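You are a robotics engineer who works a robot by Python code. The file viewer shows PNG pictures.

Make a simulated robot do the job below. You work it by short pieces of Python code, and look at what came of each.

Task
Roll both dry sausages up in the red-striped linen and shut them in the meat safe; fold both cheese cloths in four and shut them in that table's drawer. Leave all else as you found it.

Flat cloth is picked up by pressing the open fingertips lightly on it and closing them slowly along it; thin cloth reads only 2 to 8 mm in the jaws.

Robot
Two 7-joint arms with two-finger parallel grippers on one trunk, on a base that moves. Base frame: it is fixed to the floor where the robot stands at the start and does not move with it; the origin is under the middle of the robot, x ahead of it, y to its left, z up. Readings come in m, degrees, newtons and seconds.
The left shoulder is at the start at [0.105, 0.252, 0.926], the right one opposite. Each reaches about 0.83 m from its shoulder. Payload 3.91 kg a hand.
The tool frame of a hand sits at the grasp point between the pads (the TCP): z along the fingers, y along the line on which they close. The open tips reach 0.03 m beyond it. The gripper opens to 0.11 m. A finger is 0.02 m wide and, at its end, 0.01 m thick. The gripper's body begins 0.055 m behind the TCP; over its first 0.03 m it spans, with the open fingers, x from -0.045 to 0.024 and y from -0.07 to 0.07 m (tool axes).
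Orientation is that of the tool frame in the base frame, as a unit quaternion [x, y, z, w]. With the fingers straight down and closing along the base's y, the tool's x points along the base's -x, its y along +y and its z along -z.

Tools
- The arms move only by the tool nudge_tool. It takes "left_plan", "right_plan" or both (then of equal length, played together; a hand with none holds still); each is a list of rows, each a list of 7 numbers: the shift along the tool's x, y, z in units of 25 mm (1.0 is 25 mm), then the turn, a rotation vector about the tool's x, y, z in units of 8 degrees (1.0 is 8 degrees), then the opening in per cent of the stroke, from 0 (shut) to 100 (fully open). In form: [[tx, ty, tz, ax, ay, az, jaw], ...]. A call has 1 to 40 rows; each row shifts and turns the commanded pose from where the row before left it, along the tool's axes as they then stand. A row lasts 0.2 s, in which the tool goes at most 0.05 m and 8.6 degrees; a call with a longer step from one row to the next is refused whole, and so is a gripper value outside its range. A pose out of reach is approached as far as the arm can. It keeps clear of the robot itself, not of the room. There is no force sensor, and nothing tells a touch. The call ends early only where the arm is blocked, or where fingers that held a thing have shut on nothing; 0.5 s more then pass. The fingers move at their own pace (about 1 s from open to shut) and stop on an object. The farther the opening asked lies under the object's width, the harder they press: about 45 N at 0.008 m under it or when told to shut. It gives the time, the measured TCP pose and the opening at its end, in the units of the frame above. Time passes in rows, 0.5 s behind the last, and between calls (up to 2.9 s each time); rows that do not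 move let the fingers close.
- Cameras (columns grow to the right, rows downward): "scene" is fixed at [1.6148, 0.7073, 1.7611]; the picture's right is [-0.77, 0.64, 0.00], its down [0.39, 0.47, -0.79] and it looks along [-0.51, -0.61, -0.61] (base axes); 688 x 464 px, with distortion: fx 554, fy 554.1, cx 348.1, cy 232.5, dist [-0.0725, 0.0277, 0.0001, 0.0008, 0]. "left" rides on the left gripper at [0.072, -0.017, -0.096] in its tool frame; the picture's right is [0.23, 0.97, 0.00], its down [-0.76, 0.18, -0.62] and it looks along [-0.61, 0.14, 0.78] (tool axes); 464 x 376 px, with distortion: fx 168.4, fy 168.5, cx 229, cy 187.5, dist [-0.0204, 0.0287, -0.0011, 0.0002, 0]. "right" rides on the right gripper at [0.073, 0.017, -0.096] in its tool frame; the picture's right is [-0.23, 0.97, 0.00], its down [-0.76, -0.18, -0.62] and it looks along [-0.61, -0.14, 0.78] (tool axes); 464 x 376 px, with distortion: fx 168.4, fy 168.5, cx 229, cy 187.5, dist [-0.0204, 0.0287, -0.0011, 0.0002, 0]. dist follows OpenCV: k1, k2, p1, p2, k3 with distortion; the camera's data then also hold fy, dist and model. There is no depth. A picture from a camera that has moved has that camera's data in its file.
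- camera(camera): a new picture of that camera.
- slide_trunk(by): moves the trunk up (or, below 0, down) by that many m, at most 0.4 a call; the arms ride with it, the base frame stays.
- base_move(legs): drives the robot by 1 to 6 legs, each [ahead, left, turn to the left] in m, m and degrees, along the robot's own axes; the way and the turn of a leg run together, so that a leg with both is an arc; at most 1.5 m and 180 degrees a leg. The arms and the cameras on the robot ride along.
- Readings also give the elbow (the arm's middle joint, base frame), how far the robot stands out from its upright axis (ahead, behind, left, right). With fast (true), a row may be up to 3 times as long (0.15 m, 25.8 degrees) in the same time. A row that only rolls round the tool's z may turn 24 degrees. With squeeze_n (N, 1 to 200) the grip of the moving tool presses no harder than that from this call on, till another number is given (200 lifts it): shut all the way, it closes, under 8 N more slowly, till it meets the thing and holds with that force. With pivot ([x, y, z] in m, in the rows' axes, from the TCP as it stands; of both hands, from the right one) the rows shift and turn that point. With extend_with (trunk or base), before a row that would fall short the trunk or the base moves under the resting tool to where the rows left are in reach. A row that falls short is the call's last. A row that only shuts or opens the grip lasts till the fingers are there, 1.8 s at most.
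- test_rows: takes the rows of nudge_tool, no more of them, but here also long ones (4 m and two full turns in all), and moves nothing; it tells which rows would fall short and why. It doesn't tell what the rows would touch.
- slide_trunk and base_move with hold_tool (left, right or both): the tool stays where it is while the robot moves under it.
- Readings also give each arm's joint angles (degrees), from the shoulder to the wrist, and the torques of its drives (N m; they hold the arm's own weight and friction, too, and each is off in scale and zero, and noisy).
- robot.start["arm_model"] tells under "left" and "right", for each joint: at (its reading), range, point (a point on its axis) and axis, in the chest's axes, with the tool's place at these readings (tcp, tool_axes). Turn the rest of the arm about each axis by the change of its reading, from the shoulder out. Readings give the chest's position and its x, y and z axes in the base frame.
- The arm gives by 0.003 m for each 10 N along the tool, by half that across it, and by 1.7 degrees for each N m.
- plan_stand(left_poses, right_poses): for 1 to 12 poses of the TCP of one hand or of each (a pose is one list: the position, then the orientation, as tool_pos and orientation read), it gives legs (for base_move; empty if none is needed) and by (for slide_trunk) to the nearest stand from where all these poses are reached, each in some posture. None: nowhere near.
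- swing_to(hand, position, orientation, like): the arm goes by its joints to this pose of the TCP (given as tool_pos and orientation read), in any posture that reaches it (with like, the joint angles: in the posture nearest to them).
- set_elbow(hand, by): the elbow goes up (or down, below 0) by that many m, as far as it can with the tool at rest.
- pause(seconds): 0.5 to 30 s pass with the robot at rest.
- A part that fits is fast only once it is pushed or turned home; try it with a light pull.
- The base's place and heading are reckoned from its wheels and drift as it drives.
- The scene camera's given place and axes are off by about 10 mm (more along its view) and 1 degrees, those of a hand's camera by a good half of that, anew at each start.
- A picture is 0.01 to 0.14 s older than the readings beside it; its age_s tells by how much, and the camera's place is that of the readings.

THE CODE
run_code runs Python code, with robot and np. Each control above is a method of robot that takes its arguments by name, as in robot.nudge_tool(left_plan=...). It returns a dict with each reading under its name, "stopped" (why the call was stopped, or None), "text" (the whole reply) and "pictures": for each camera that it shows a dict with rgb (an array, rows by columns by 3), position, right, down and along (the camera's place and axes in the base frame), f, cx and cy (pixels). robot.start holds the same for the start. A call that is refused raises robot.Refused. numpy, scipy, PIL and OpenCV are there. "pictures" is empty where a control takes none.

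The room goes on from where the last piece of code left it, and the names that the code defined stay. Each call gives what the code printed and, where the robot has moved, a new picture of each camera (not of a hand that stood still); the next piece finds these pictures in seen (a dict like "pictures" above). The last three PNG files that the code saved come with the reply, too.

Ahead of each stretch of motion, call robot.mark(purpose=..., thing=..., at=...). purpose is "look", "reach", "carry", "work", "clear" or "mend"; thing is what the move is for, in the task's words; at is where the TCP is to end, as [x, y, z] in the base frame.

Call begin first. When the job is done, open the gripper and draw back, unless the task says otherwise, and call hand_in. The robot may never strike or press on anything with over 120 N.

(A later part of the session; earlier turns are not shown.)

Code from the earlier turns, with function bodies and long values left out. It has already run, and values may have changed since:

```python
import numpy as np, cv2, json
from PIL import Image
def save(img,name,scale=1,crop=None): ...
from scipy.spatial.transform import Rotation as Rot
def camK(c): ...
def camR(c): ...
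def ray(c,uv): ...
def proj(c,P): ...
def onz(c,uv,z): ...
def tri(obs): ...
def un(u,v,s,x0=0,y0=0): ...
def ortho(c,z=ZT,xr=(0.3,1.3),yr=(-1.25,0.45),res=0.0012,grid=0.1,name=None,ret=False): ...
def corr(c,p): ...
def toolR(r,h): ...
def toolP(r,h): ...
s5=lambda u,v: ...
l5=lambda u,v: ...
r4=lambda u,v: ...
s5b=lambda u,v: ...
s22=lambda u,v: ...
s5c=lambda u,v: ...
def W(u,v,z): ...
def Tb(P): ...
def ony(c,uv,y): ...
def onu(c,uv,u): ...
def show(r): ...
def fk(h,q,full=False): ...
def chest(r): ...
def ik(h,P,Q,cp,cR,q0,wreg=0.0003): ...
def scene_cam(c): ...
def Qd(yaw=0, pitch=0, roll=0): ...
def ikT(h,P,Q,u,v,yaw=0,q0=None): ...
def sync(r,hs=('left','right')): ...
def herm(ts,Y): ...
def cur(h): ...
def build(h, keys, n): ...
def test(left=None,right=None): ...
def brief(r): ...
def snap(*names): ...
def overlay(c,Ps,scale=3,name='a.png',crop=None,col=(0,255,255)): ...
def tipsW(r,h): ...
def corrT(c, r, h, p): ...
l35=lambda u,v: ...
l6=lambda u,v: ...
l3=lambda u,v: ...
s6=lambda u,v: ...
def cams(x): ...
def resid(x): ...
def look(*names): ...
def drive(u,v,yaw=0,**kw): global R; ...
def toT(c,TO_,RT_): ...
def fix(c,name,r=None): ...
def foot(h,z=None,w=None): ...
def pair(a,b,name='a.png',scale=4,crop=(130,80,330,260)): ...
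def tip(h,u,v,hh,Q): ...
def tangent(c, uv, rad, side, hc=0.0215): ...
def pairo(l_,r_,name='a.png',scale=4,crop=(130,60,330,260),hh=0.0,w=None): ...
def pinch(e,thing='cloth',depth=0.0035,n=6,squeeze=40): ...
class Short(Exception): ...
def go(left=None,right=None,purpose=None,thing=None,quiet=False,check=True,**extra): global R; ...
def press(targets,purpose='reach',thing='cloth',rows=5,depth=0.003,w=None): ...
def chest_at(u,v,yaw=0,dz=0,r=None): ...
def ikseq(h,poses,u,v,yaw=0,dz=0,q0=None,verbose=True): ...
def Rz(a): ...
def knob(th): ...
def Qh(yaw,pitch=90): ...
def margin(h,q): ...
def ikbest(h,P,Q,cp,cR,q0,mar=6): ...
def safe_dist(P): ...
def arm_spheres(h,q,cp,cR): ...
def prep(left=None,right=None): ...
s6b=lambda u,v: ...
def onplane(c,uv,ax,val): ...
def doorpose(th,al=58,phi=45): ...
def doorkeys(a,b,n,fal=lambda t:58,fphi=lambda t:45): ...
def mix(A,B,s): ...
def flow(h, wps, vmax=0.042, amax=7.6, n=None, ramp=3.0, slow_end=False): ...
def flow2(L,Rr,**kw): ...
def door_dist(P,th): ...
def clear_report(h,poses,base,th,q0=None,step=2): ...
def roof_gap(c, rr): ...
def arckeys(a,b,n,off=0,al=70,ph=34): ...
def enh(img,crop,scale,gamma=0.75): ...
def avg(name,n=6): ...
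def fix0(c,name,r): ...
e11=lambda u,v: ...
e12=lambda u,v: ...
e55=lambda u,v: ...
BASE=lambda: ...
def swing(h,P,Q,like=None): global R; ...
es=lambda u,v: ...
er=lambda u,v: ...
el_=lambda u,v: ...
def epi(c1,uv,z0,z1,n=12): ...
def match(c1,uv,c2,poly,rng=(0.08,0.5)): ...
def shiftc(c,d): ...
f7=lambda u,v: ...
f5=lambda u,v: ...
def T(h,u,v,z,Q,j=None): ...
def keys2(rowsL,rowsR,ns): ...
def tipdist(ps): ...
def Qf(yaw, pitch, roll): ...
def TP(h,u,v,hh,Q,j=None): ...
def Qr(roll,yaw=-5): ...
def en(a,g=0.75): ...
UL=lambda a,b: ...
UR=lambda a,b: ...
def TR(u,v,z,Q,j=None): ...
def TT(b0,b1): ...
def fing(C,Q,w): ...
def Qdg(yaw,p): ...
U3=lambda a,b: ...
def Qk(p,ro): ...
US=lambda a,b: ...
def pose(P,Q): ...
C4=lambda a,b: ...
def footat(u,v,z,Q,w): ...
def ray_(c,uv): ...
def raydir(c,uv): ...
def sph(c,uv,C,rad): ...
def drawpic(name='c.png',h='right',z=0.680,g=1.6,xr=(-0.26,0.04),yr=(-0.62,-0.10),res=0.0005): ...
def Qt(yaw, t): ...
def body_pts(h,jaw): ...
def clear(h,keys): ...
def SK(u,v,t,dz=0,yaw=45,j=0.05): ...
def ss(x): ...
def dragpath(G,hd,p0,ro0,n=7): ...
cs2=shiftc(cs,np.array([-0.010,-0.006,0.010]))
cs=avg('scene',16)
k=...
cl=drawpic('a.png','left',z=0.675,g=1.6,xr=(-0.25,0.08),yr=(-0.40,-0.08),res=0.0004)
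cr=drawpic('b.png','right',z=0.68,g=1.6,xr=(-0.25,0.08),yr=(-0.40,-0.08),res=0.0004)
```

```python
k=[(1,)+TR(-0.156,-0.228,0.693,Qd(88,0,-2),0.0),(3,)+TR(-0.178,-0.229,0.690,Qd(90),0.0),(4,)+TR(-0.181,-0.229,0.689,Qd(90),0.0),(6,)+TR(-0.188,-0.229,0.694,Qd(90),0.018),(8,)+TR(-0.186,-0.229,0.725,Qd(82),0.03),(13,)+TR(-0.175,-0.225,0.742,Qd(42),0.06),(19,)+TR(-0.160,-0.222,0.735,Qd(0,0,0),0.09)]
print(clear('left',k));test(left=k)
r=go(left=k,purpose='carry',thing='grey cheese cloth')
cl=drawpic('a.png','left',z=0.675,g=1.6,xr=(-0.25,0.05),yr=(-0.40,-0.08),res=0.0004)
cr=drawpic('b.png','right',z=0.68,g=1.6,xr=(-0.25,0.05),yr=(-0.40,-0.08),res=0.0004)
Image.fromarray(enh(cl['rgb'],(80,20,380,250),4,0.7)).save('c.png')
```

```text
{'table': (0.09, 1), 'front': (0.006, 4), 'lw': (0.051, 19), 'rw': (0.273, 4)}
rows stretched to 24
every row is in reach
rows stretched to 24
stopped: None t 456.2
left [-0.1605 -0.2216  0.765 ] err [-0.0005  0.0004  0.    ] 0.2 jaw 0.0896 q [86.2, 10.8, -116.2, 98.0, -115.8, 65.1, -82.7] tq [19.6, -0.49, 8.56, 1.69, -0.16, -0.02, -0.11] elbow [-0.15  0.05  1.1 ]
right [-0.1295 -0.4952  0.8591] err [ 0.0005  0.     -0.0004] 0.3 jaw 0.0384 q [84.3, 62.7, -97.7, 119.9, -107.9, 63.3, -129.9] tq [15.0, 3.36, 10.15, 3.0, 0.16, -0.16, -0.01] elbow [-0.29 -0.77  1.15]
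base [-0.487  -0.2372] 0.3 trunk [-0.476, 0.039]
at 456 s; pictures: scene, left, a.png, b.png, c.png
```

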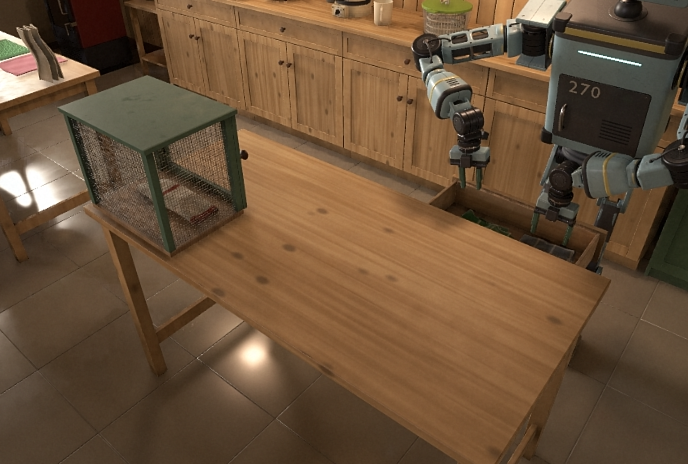

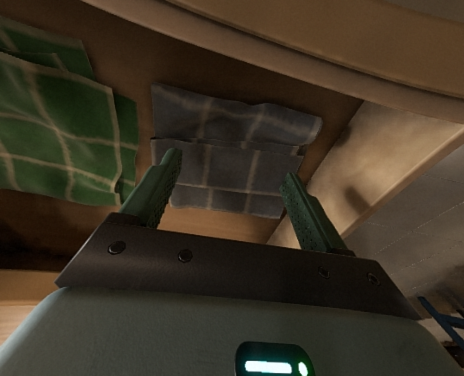

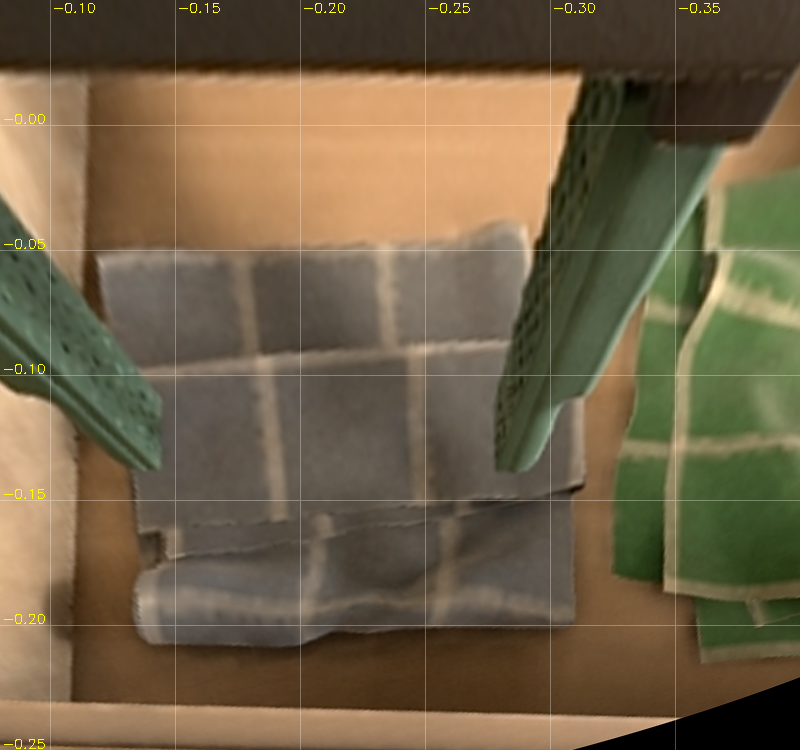

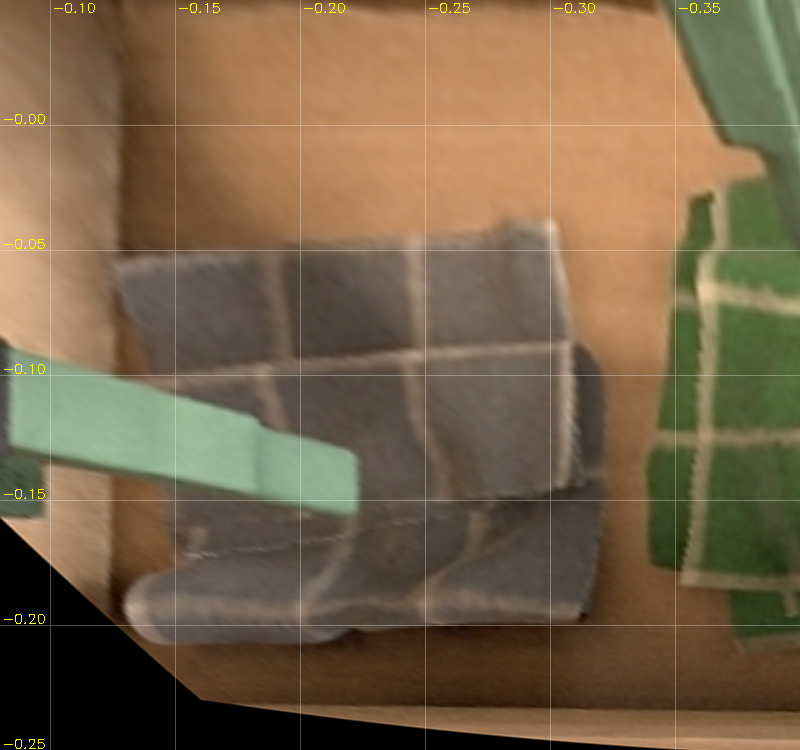

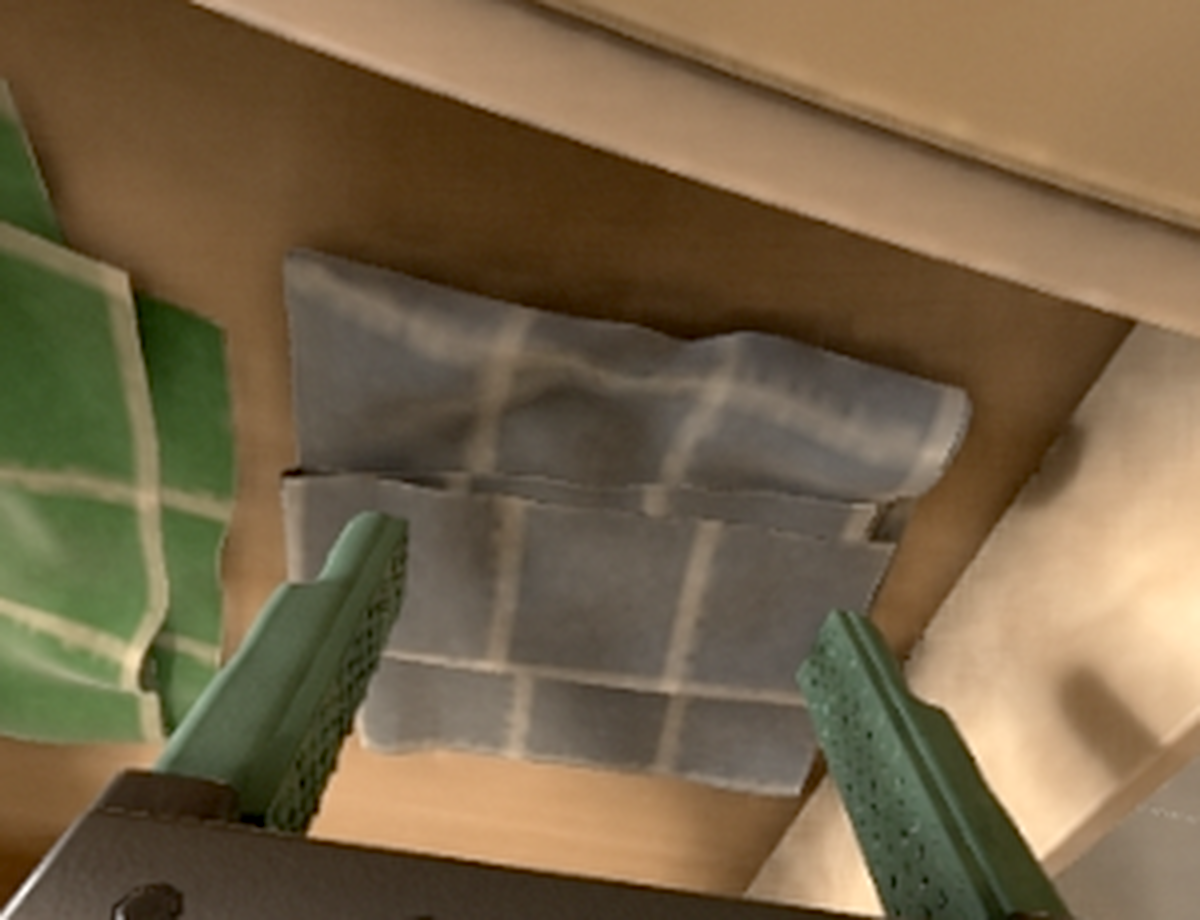

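```python
cl=avg('left',10);cr=avg('right',10)
def o2(px,py,z,xr1=0.05,yr1=-0.08,res=0.0004): return np.array([xr1-py*res,yr1-px*res,z])
def pair(a,b,sh=(0.0,0,0)):
    return tri([(shiftc(cl,sh),proj(cl,[o2(*a,0.675)])[0]),(cr,proj(cr,[o2(*b,0.68)])[0])])
sh=(0.003,-0.006,0.006)
for n,a,b in [('tailL',(98,258),(115,262)),('tailstripe2',(383,245),(415,238)),('hinge1',(263,358),(263,368)),('hinge2',(415,347),(413,353)),('l4corner',(168,557),(187,555)),('flapR',(582,487),(572,487)),('loop1',(310,607),(305,610)),('loop2',(443,605),(425,605)),('greencorner',(665,590),(681,582))]:
    P,e=pair(a,b,sh);print(n,(P-np.array(sh)).round(3),e)
def SL(u,v,z,t,j,yaw=6): return TR(u,v,z+0.008*np.sin(np.radians(t)),Qt(yaw,t),j)
k1=[(2,)+SL(-0.176,-0.227,0.715,0,0.04),(5,)+SL(-0.182,-0.229,0.686,0,0.02),(6,)+SL(-0.182,-0.229,0.678,0,0.02)]
k2=[(7,)+SL(-0.178,-0.229,0.678,0,0.024),(11,)+SL(-0.152,-0.226,0.678,0,0.082),(14,)+SL(-0.118,-0.223,0.681,2,0.085)]
print(clear('left',k1+k2+[(18,)+SL(-0.062,-0.218,0.689,10,0.085)]));test(left=k1+k2+[(18,)+SL(-0.062,-0.218,0.689,10,0.085)])
```

```text
tailL [-0.058 -0.122  0.677] [0.0018, 0.0018]
tailstripe2 [-0.043 -0.233  0.669] [0.0014, 0.0014]
hinge1 [-0.102 -0.189  0.684] [0.0019, 0.0019]
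hinge2 [-0.096 -0.246  0.682] [0.0013, 0.0013]
l4corner [-0.174 -0.147  0.673] [0.0013, 0.0013]
flapR [-0.15  -0.31   0.683] [0.0005, 0.0005]
loop1 [-0.196 -0.206  0.684] [0.0014, 0.0014]
loop2 [-0.195 -0.256  0.687] [0.0005, 0.0005]
greencorner [-0.186 -0.346  0.674] [0.0, 0.0]
{'table': (0.018, 18), 'front': (0.023, 6), 'lw': (0.047, 14), 'rw': (0.307, 11)}
every row is in reach
at 456 s; pictures: scene
```

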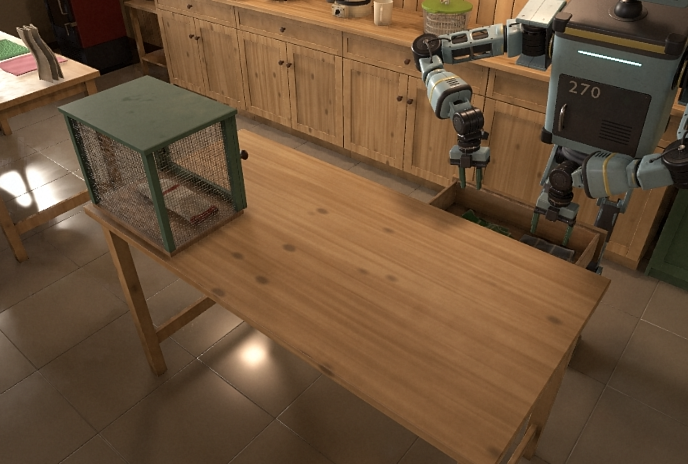

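```python
k1=[(2,)+SL(-0.176,-0.227,0.715,0,0.04),(5,)+SL(-0.181,-0.230,0.686,0,0.02),(6,)+SL(-0.181,-0.230,0.6765,0,0.02),(7,)+SL(-0.177,-0.230,0.6765,0,0.02),(8,)+SL(-0.168,-0.229,0.6765,0,0.026)]
r=go(left=k1,purpose='mend',thing='grey cheese cloth')
cl=avg('left',8);cr=avg('right',8)
Image.fromarray(enh(cl['rgb'],(60,90,400,270),4,0.7)).save('a.png');Image.fromarray(enh(cr['rgb'],(284,40,464,190),6,0.7)).save('c.png')
```

```text
stopped: None t 458.1
left [-0.1687 -0.229   0.7059] err [-0.0007 -0.     -0.0006] 0.1 jaw 0.0248 q [78.9, 7.6, -117.9, 88.6, -120.1, 61.3, -78.5] tq [18.71, -1.45, 8.06, 2.28, -0.03, -0.09, -0.14] elbow [-0.17  0.03  1.06]
right [-0.1294 -0.4952  0.8591] err [ 0.0006 -0.     -0.0004] 0.3 jaw 0.0384 q [84.3, 62.7, -97.7, 119.9, -107.9, 63.3, -129.9] tq [14.73, 3.2, 10.15, 3.01, 0.16, -0.15, -0.02] elbow [-0.29 -0.77  1.15]
base [-0.487  -0.2372] 0.3 trunk [-0.476, 0.039]
at 458 s; pictures: scene, left, a.png, c.png
```

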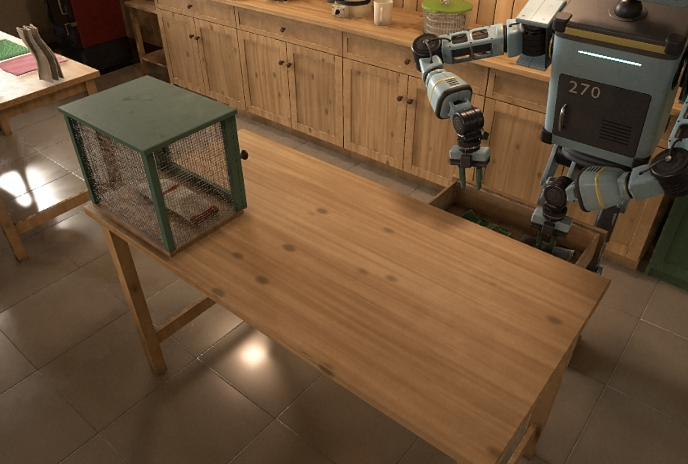

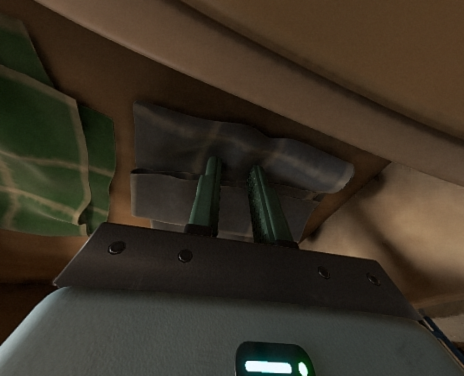

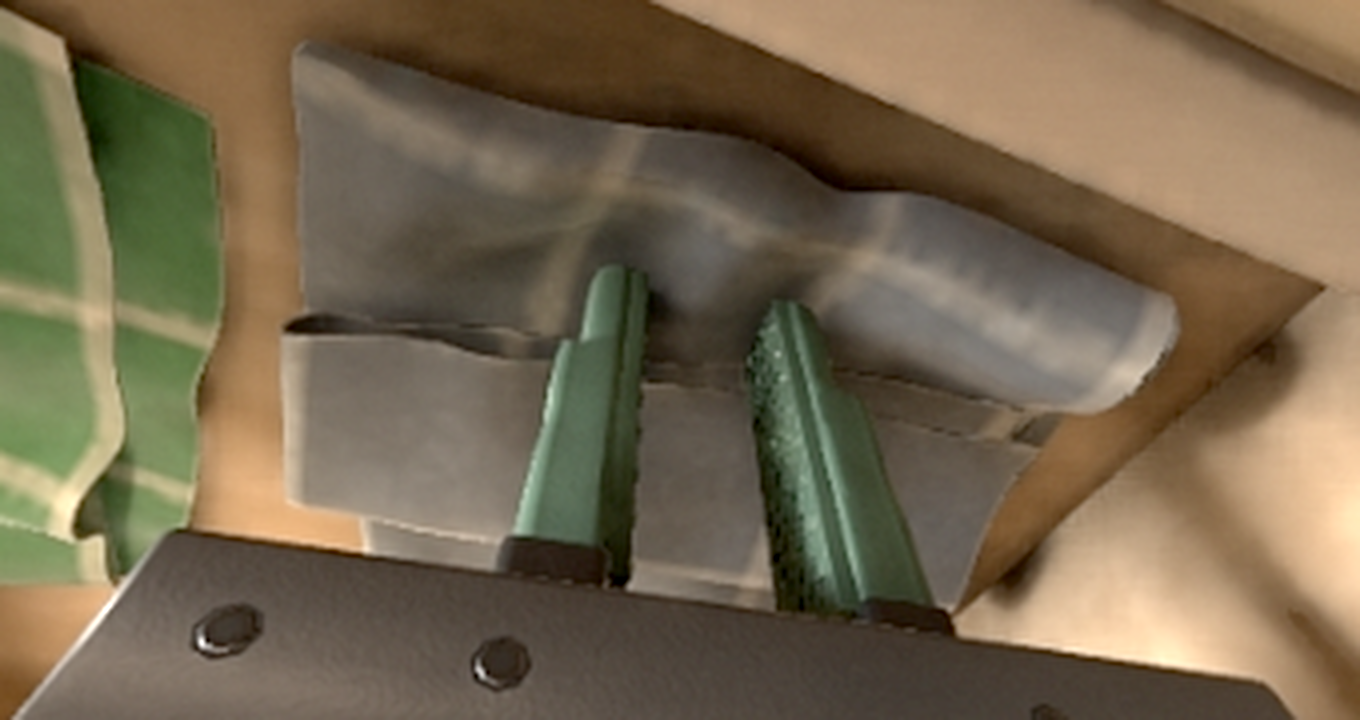

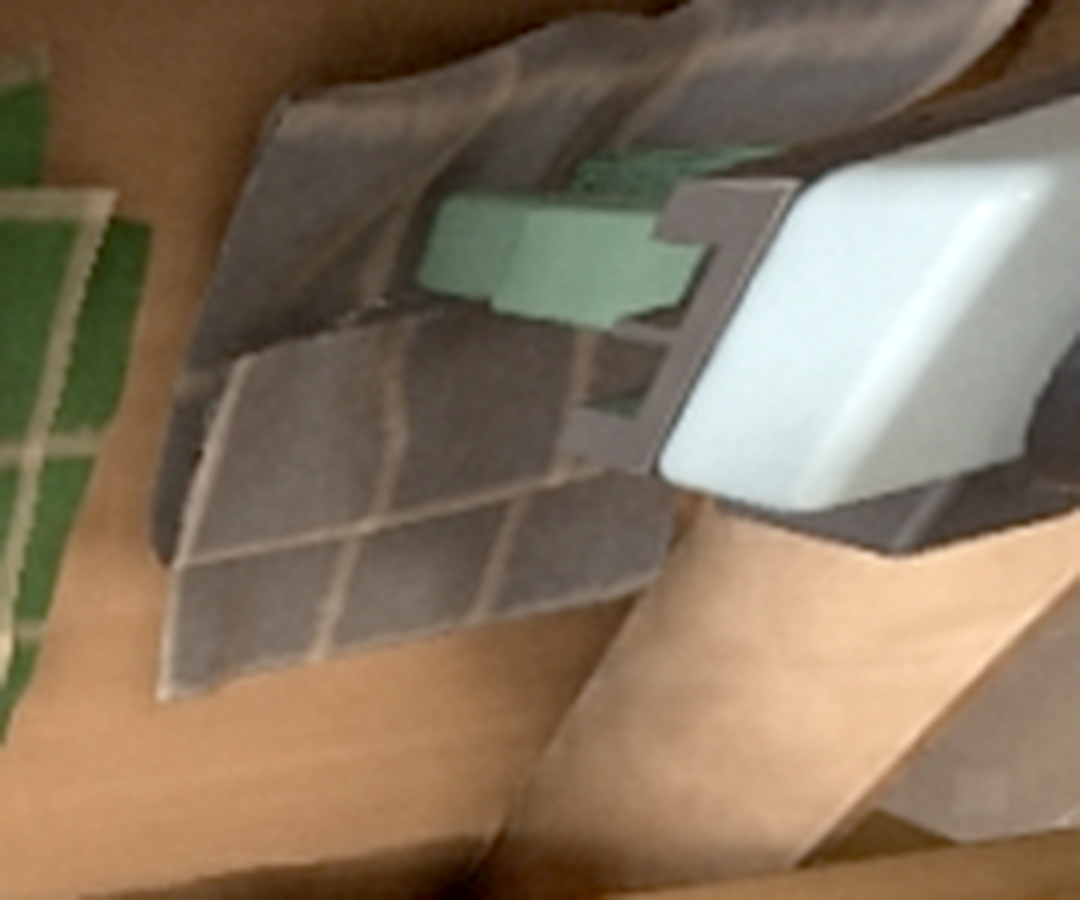

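```python
k2=[(1,)+SL(-0.161,-0.228,0.6765,0,0.03),(5,)+SL(-0.136,-0.225,0.677,0,0.08),(7,)+SL(-0.116,-0.223,0.679,1,0.085)]
r=go(left=k2,purpose='mend',thing='grey cheese cloth')
cl=avg('left',8);cr=avg('right',8)
Image.fromarray(enh(cl['rgb'],(60,50,400,270),4,0.7)).save('a.png');Image.fromarray(enh(cr['rgb'],(284,30,464,200),6,0.7)).save('c.png')
```

```text
stopped: None t 459.9
left [-0.1163 -0.2233  0.709 ] err [ 0.0003 -0.0002 -0.0001] 0.3 jaw 0.0852 q [80.4, 7.5, -116.0, 81.1, -115.4, 59.3, -87.4] tq [20.47, -1.52, 8.25, 1.48, -0.12, 0.04, -0.13] elbow [-0.16  0.03  1.06]
right [-0.1295 -0.4953  0.8591] err [ 0.0005 -0.0001 -0.0004] 0.3 jaw 0.0384 q [84.3, 62.7, -97.7, 119.9, -107.9, 63.3, -129.9] tq [14.96, 3.18, 10.13, 3.01, 0.17, -0.13, -0.01] elbow [-0.29 -0.77  1.15]
base [-0.487  -0.2372] 0.3 trunk [-0.476, 0.039]
at 460 s; pictures: scene, left, a.png, c.png
```

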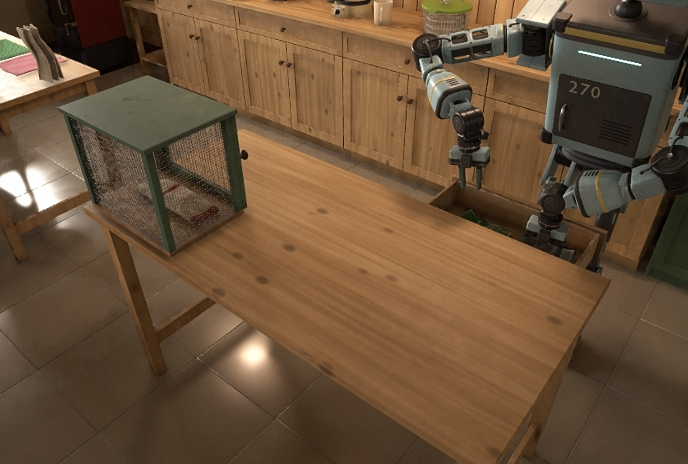

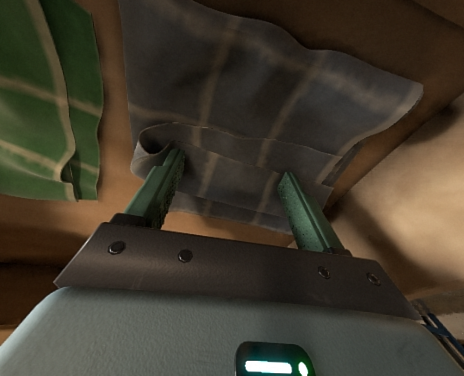

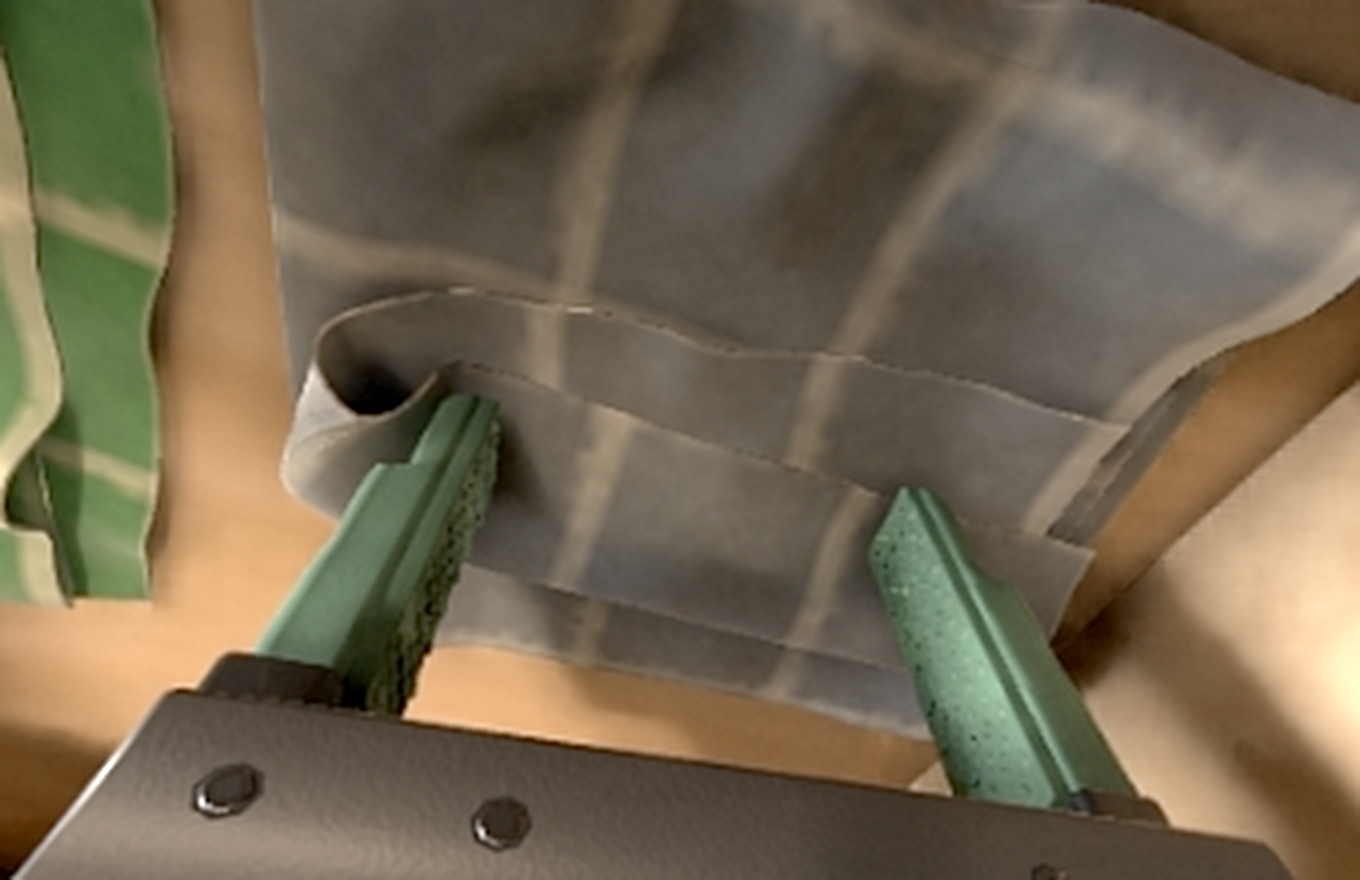

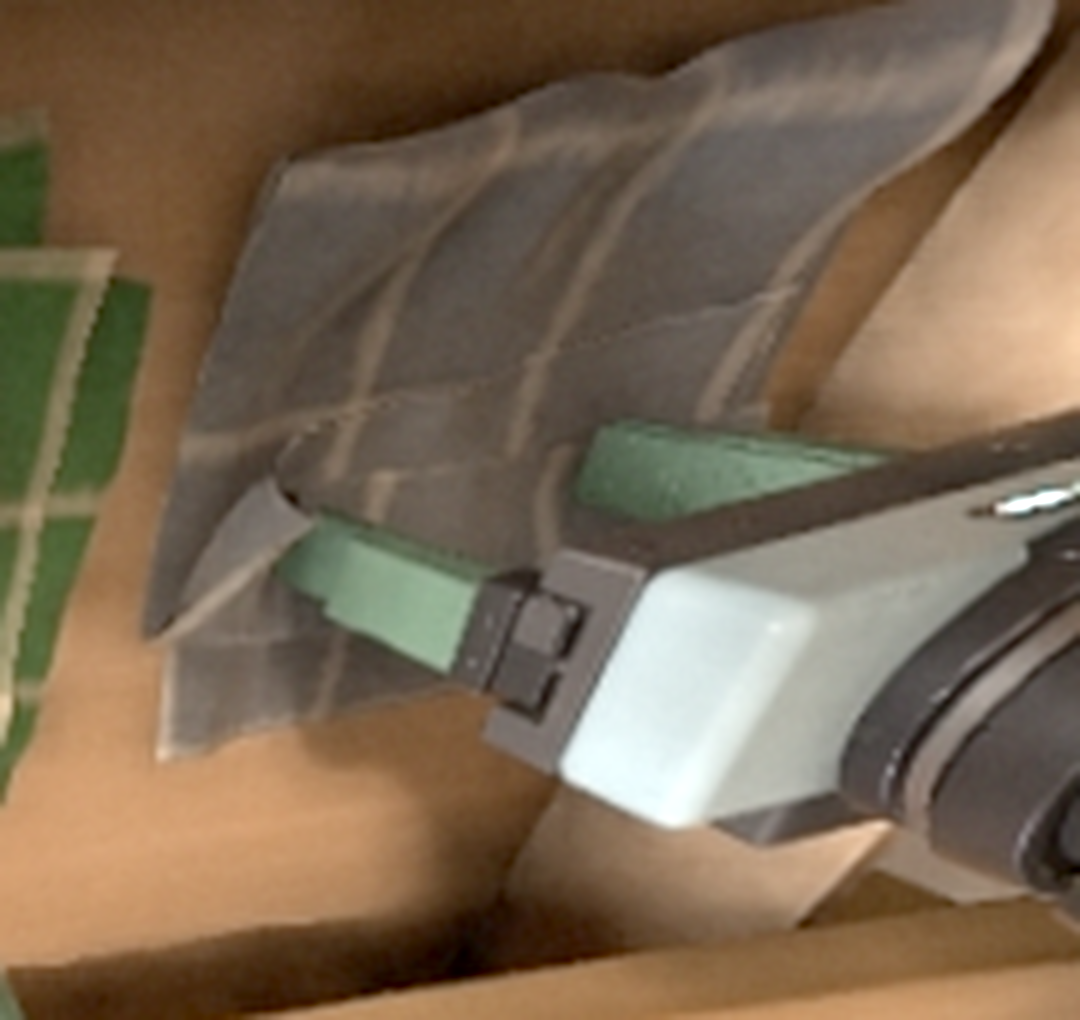

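```python
cl=avg('left',10)
c2=dict(cl);c2['rgb']=(np.clip(cl['rgb']/255.*1.8,0,1)**0.8*255).astype(np.uint8)
ortho(c2,z=0.678,xr=(-0.23,0.0),yr=(-0.34,-0.10),res=0.00025,grid=0.02,name='a.png')
```

```text
at 460 s; pictures: a.png
```

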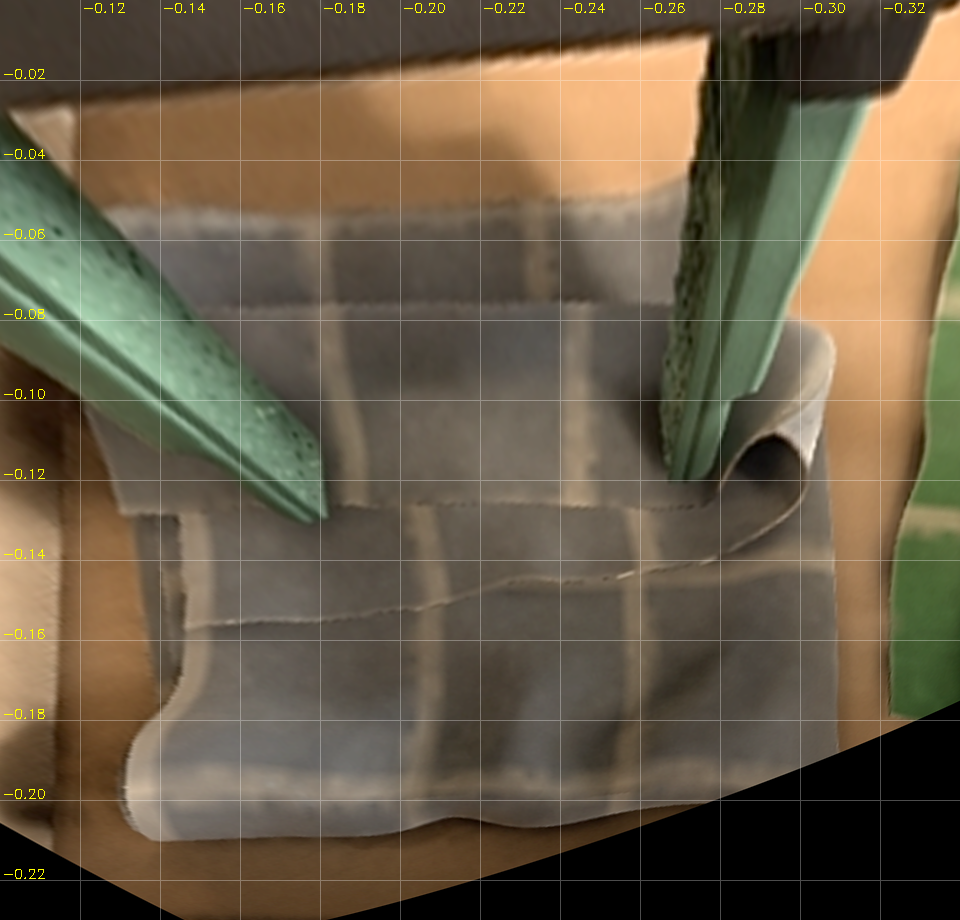

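```python
k=[(1,)+SL(-0.117,-0.223,0.689,0,0.085),(2,)+SL(-0.130,-0.223,0.692,0,0.085),(3,)+SL(-0.140,-0.223,0.686,0,0.085),(4,)+SL(-0.140,-0.223,0.6755,0,0.085),(5,)+SL(-0.138,-0.223,0.6755,0,0.085),(9,)+SL(-0.098,-0.221,0.6755,0,0.085)]
r=go(left=k,purpose='mend',thing='grey cheese cloth')
def gl(name='a.png',z=0.678):
    cl=avg('left',8);c2=dict(cl);c2['rgb']=(np.clip(cl['rgb']/255.*1.8,0,1)**0.8*255).astype(np.uint8)
    ortho(c2,z=z,xr=(-0.23,0.03),yr=(-0.34,-0.10),res=0.00027,grid=0.02,name=name);return cl
cl=gl();cr=avg('right',8);Image.fromarray(enh(cr['rgb'],(284,30,464,200),6,0.7)).save('c.png')
```

```text
stopped: None t 462.1
left [-0.0985 -0.2209  0.7054] err [-0.0005  0.0001 -0.0001] 0.3 jaw 0.0852 q [80.1, 6.8, -115.0, 76.4, -112.4, 58.8, -92.5] tq [20.51, -1.4, 7.95, 1.5, -0.2, -0.03, -0.1] elbow [-0.17  0.03  1.06]
right [-0.1295 -0.4952  0.8591] err [ 0.0005  0.     -0.0004] 0.3 jaw 0.0384 q [84.3, 62.7, -97.7, 119.9, -107.9, 63.3, -129.9] tq [15.01, 3.29, 10.19, 3.11, 0.19, -0.14, -0.01] elbow [-0.29 -0.77  1.15]
base [-0.487  -0.2372] 0.3 trunk [-0.476, 0.039]
at 462 s; pictures: scene, left, a.png, c.png
```

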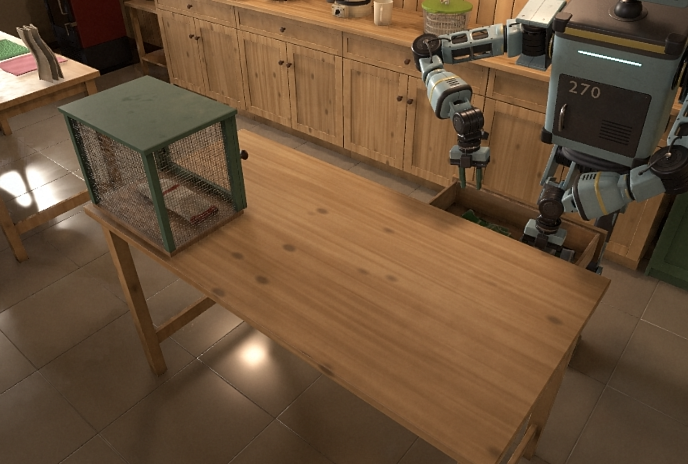

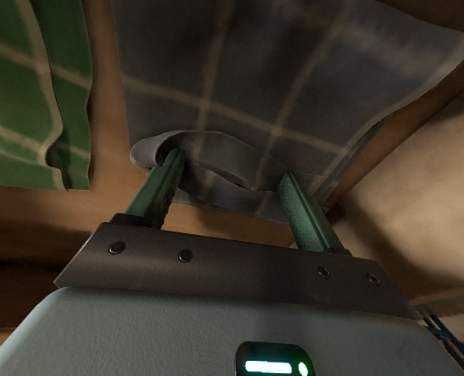

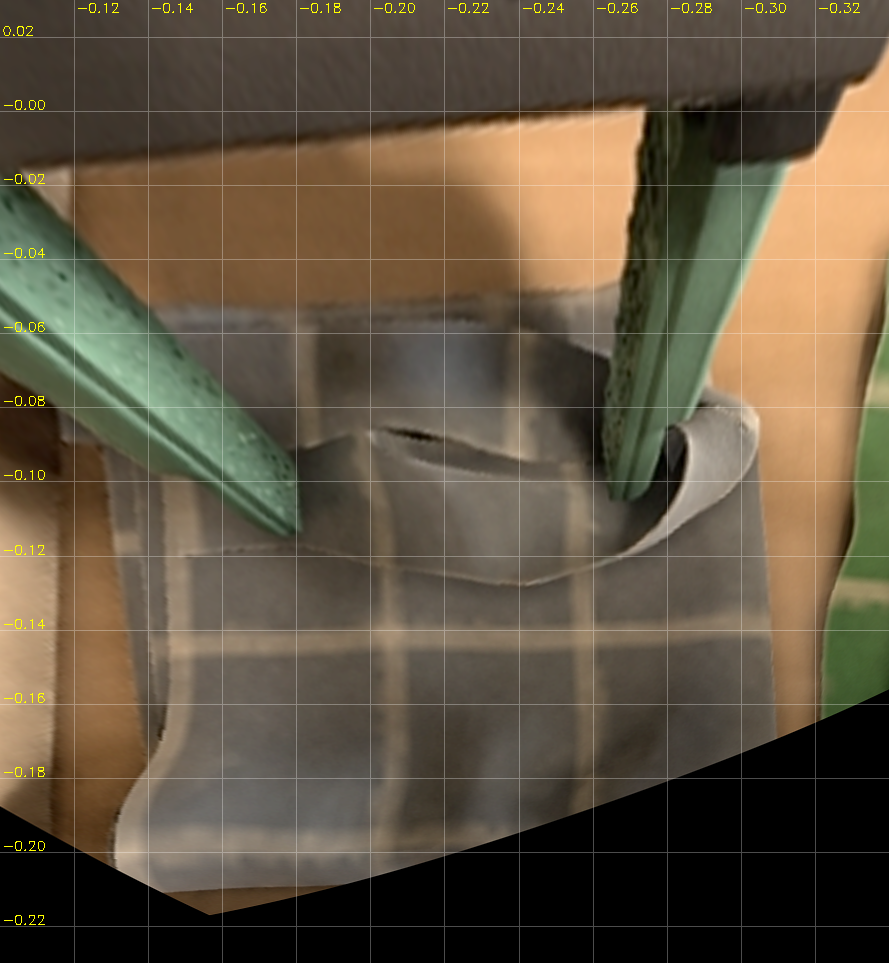

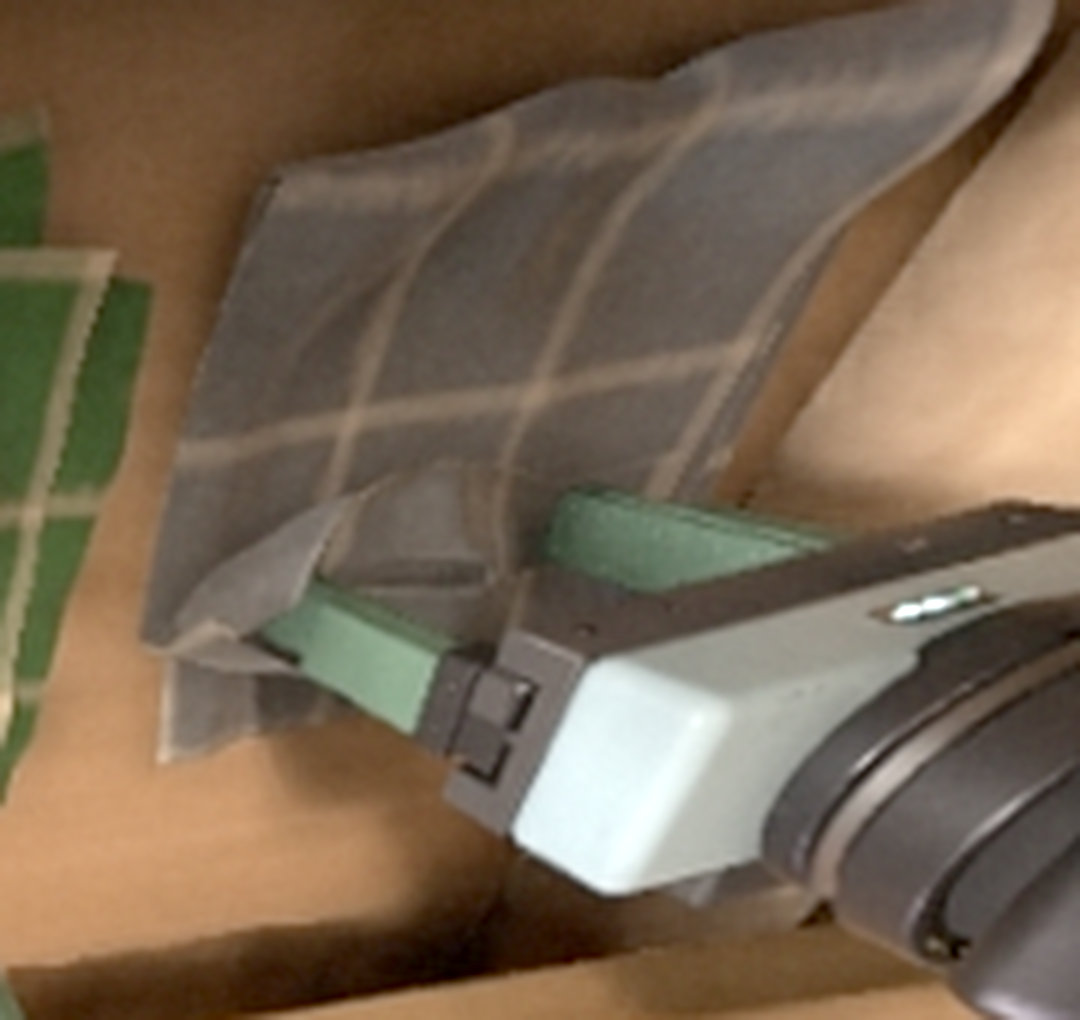

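```python
def SL2(u,v,z,t,j,yaw,ro): return TR(u,v,z+0.008*np.sin(np.radians(t)),Rot.from_euler('x',ro,degrees=True).as_matrix()@Qt(yaw,t),j)
k=[(3,)+SL2(-0.078,-0.220,0.6785,3,0.085,-1,-3.5),(5,)+SL2(-0.064,-0.219,0.686,12,0.085,-2,-4),(7,)+SL2(-0.050,-0.218,0.697,22,0.085,0,-2),(9,)+SL2(-0.052,-0.218,0.720,24,0.085,0,0),(13,)+SL2(-0.115,-0.222,0.735,4,0.085,3,0)]
print(clear('left',k));test(left=k)
r=go(left=k,purpose='mend',thing='grey cheese cloth')
cl=gl();cr=avg('right',8);Image.fromarray(enh(cr['rgb'],(284,30,464,200),6,0.7)).save('c.png')
Image.fromarray(enh(cl['rgb'],(80,20,380,250),4,0.7)).save('b.png')
```

```text
{'table': (0.028, 5), 'front': (0.048, 7), 'lw': (0.04, 5), 'rw': (0.315, 13)}
every row is in reach
stopped: None t 465.2
left [-0.1177 -0.222   0.7658] err [-0.0006  0.0001  0.0003] 0.4 jaw 0.0852 q [85.4, 10.9, -113.2, 92.8, -118.1, 65.9, -84.5] tq [20.63, -0.64, 9.1, 1.93, -0.32, 0.16, -0.07] elbow [-0.15  0.05  1.09]
right [-0.1295 -0.4952  0.8591] err [ 0.0005  0.     -0.0004] 0.3 jaw 0.0384 q [84.3, 62.7, -97.7, 119.9, -107.9, 63.3, -129.9] tq [15.24, 3.3, 10.06, 3.14, 0.17, -0.14, 0.0] elbow [-0.29 -0.77  1.15]
base [-0.487  -0.2372] 0.3 trunk [-0.476, 0.039]
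at 465 s; pictures: scene, left, a.png, c.png, b.png
```

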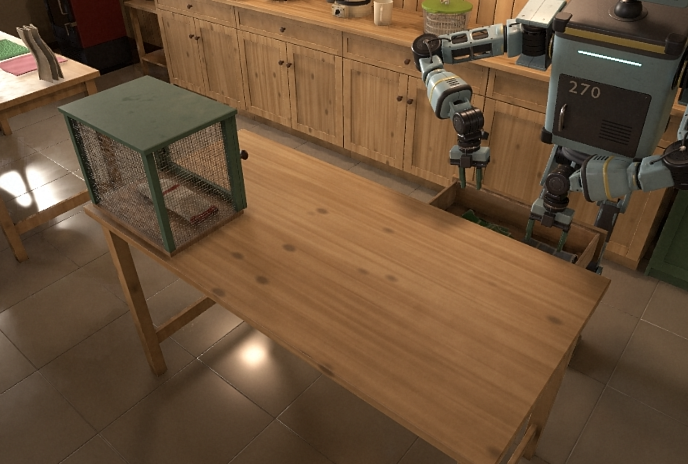

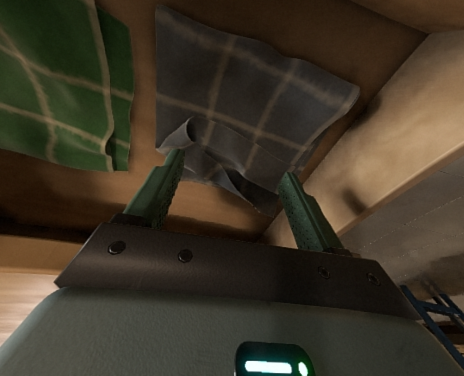

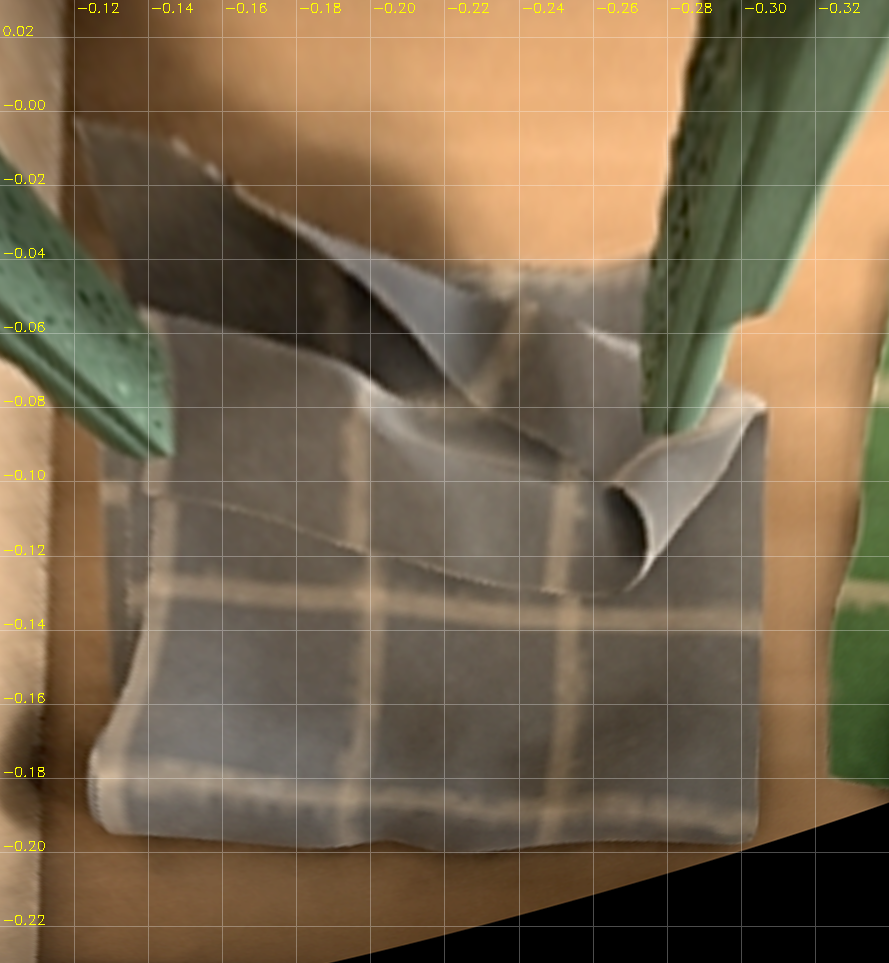

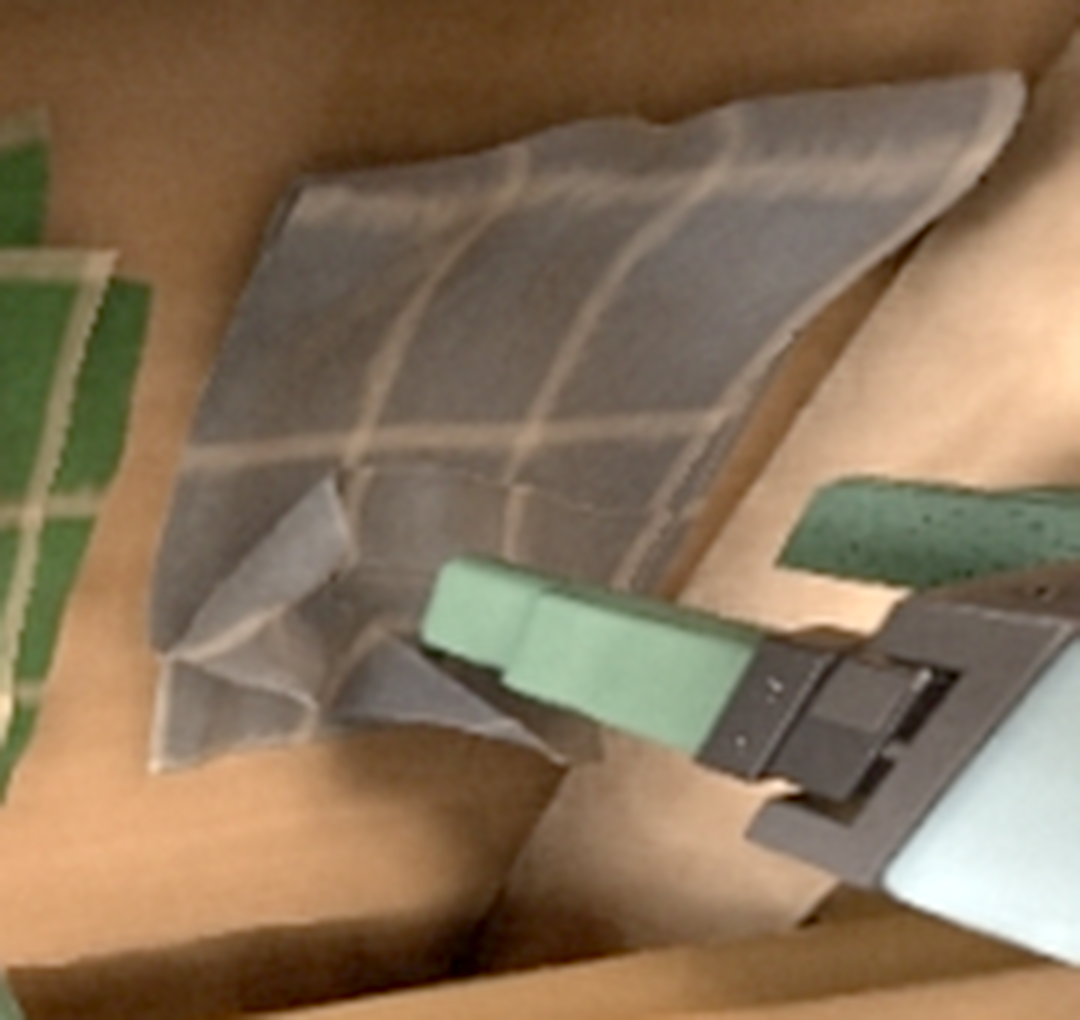

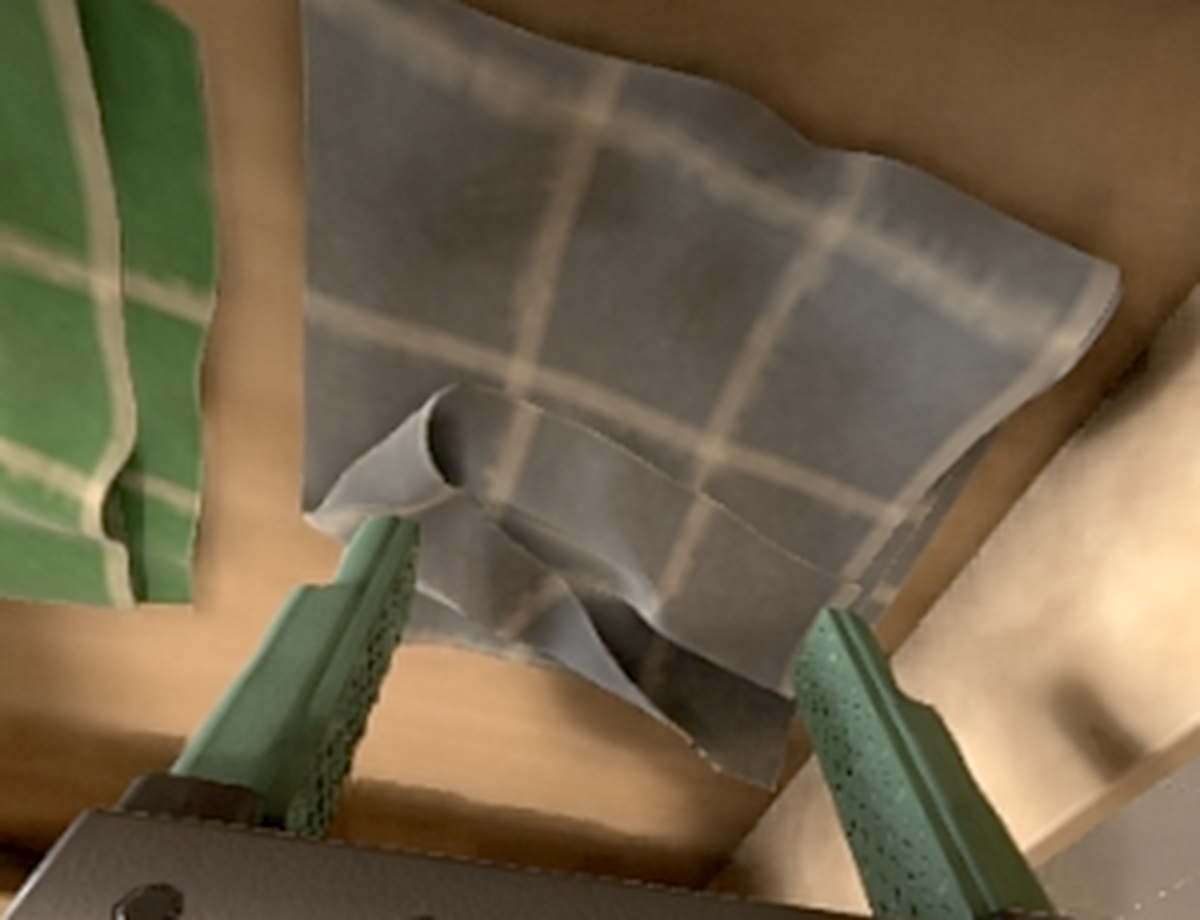

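```python
cls=shiftc(cl,sh)
for n,a,b in [('cone edge',(447,385),(332,478)),('cone tip2',(462,490),(355,555)),('hinge R',(307,515),(160,655)),('T edge stripe R',(525,403),(360,467)),('T edge stripe L',(700,495),(520,485)),('T corner L',(858,585),(668,515)),('S corner L',(775,790),(600,760)),('base cross R',(523,375),(355,440)),('base cross L',(712,450),(528,432))]:
    P,e=tri([(cls,un(*a,4,80,20)),(cr,un(*b,6,284,30))]);print(n,(P-np.array(sh)).round(3),e)
def two(L,Rr,t):
    # L,Rr: lowest points of the left and right fingertip (middle of each)
    L=np.array(L);Rr=np.array(Rr);y=L-Rr;w=np.linalg.norm(y);yaw=np.degrees(np.arctan2(-y[0],y[1]));ro=np.degrees(np.arcsin(y[2]/w))
    Q=Rot.from_euler('z',yaw,degrees=True).as_matrix()@Rot.from_euler('x',ro,degrees=True).as_matrix()@Qd(0,t,0);C=(L+Rr)/2
    return TR(C[0],C[1],C[2]+0.008*np.sin(np.radians(t)),Q,w-0.01)
ka=[(3,)+two((-0.102,-0.165,0.70),(-0.148,-0.266,0.702),3),(5,)+two((-0.102,-0.165,0.6755),(-0.148,-0.266,0.6775),3),(6,)+two((-0.100,-0.165,0.6755),(-0.143,-0.266,0.6775),4),(11,)+two((-0.068,-0.165,0.6755),(-0.085,-0.272,0.678),11)]
kb=[(15,)+two((-0.040,-0.165,0.6755),(-0.045,-0.276,0.680),21),(17,)+two((-0.028,-0.165,0.688),(-0.030,-0.276,0.690),28),(19,)+two((-0.032,-0.165,0.712),(-0.034,-0.276,0.712),29)]
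print([round(x[3],3) for x in ka+kb]);print(clear('left',ka+kb));test(left=ka+kb)
```

```text
cone edge [-0.129 -0.27   0.681] [0.0002, 0.0002]
cone tip2 [-0.109 -0.262  0.69 ] [0.0011, 0.0011]
hinge R [-0.08  -0.306  0.676] [0.0006, 0.0006]
T edge stripe R [-0.127 -0.251  0.668] [0.0008, 0.0008]
T edge stripe L [-0.116 -0.197  0.671] [0.001, 0.001]
T corner L [-0.099 -0.135  0.669] [0.0009, 0.0009]
S corner L [-0.023 -0.133  0.692] [0.0029, 0.0029]
base cross R [-0.133 -0.253  0.665] [0.0012, 0.0012]
base cross L [-0.129 -0.197  0.667] [0.0018, 0.0018]
[np.float64(0.101), np.float64(0.101), np.float64(0.1), np.float64(0.098), np.float64(0.101), np.float64(0.101), np.float64(0.101)]
{'table': (0.02, 17), 'front': (0.033, 5), 'lw': (0.028, 6), 'rw': (0.301, 5)}
rows stretched to 29
every row is in reach
at 465 s; pictures: scene
```

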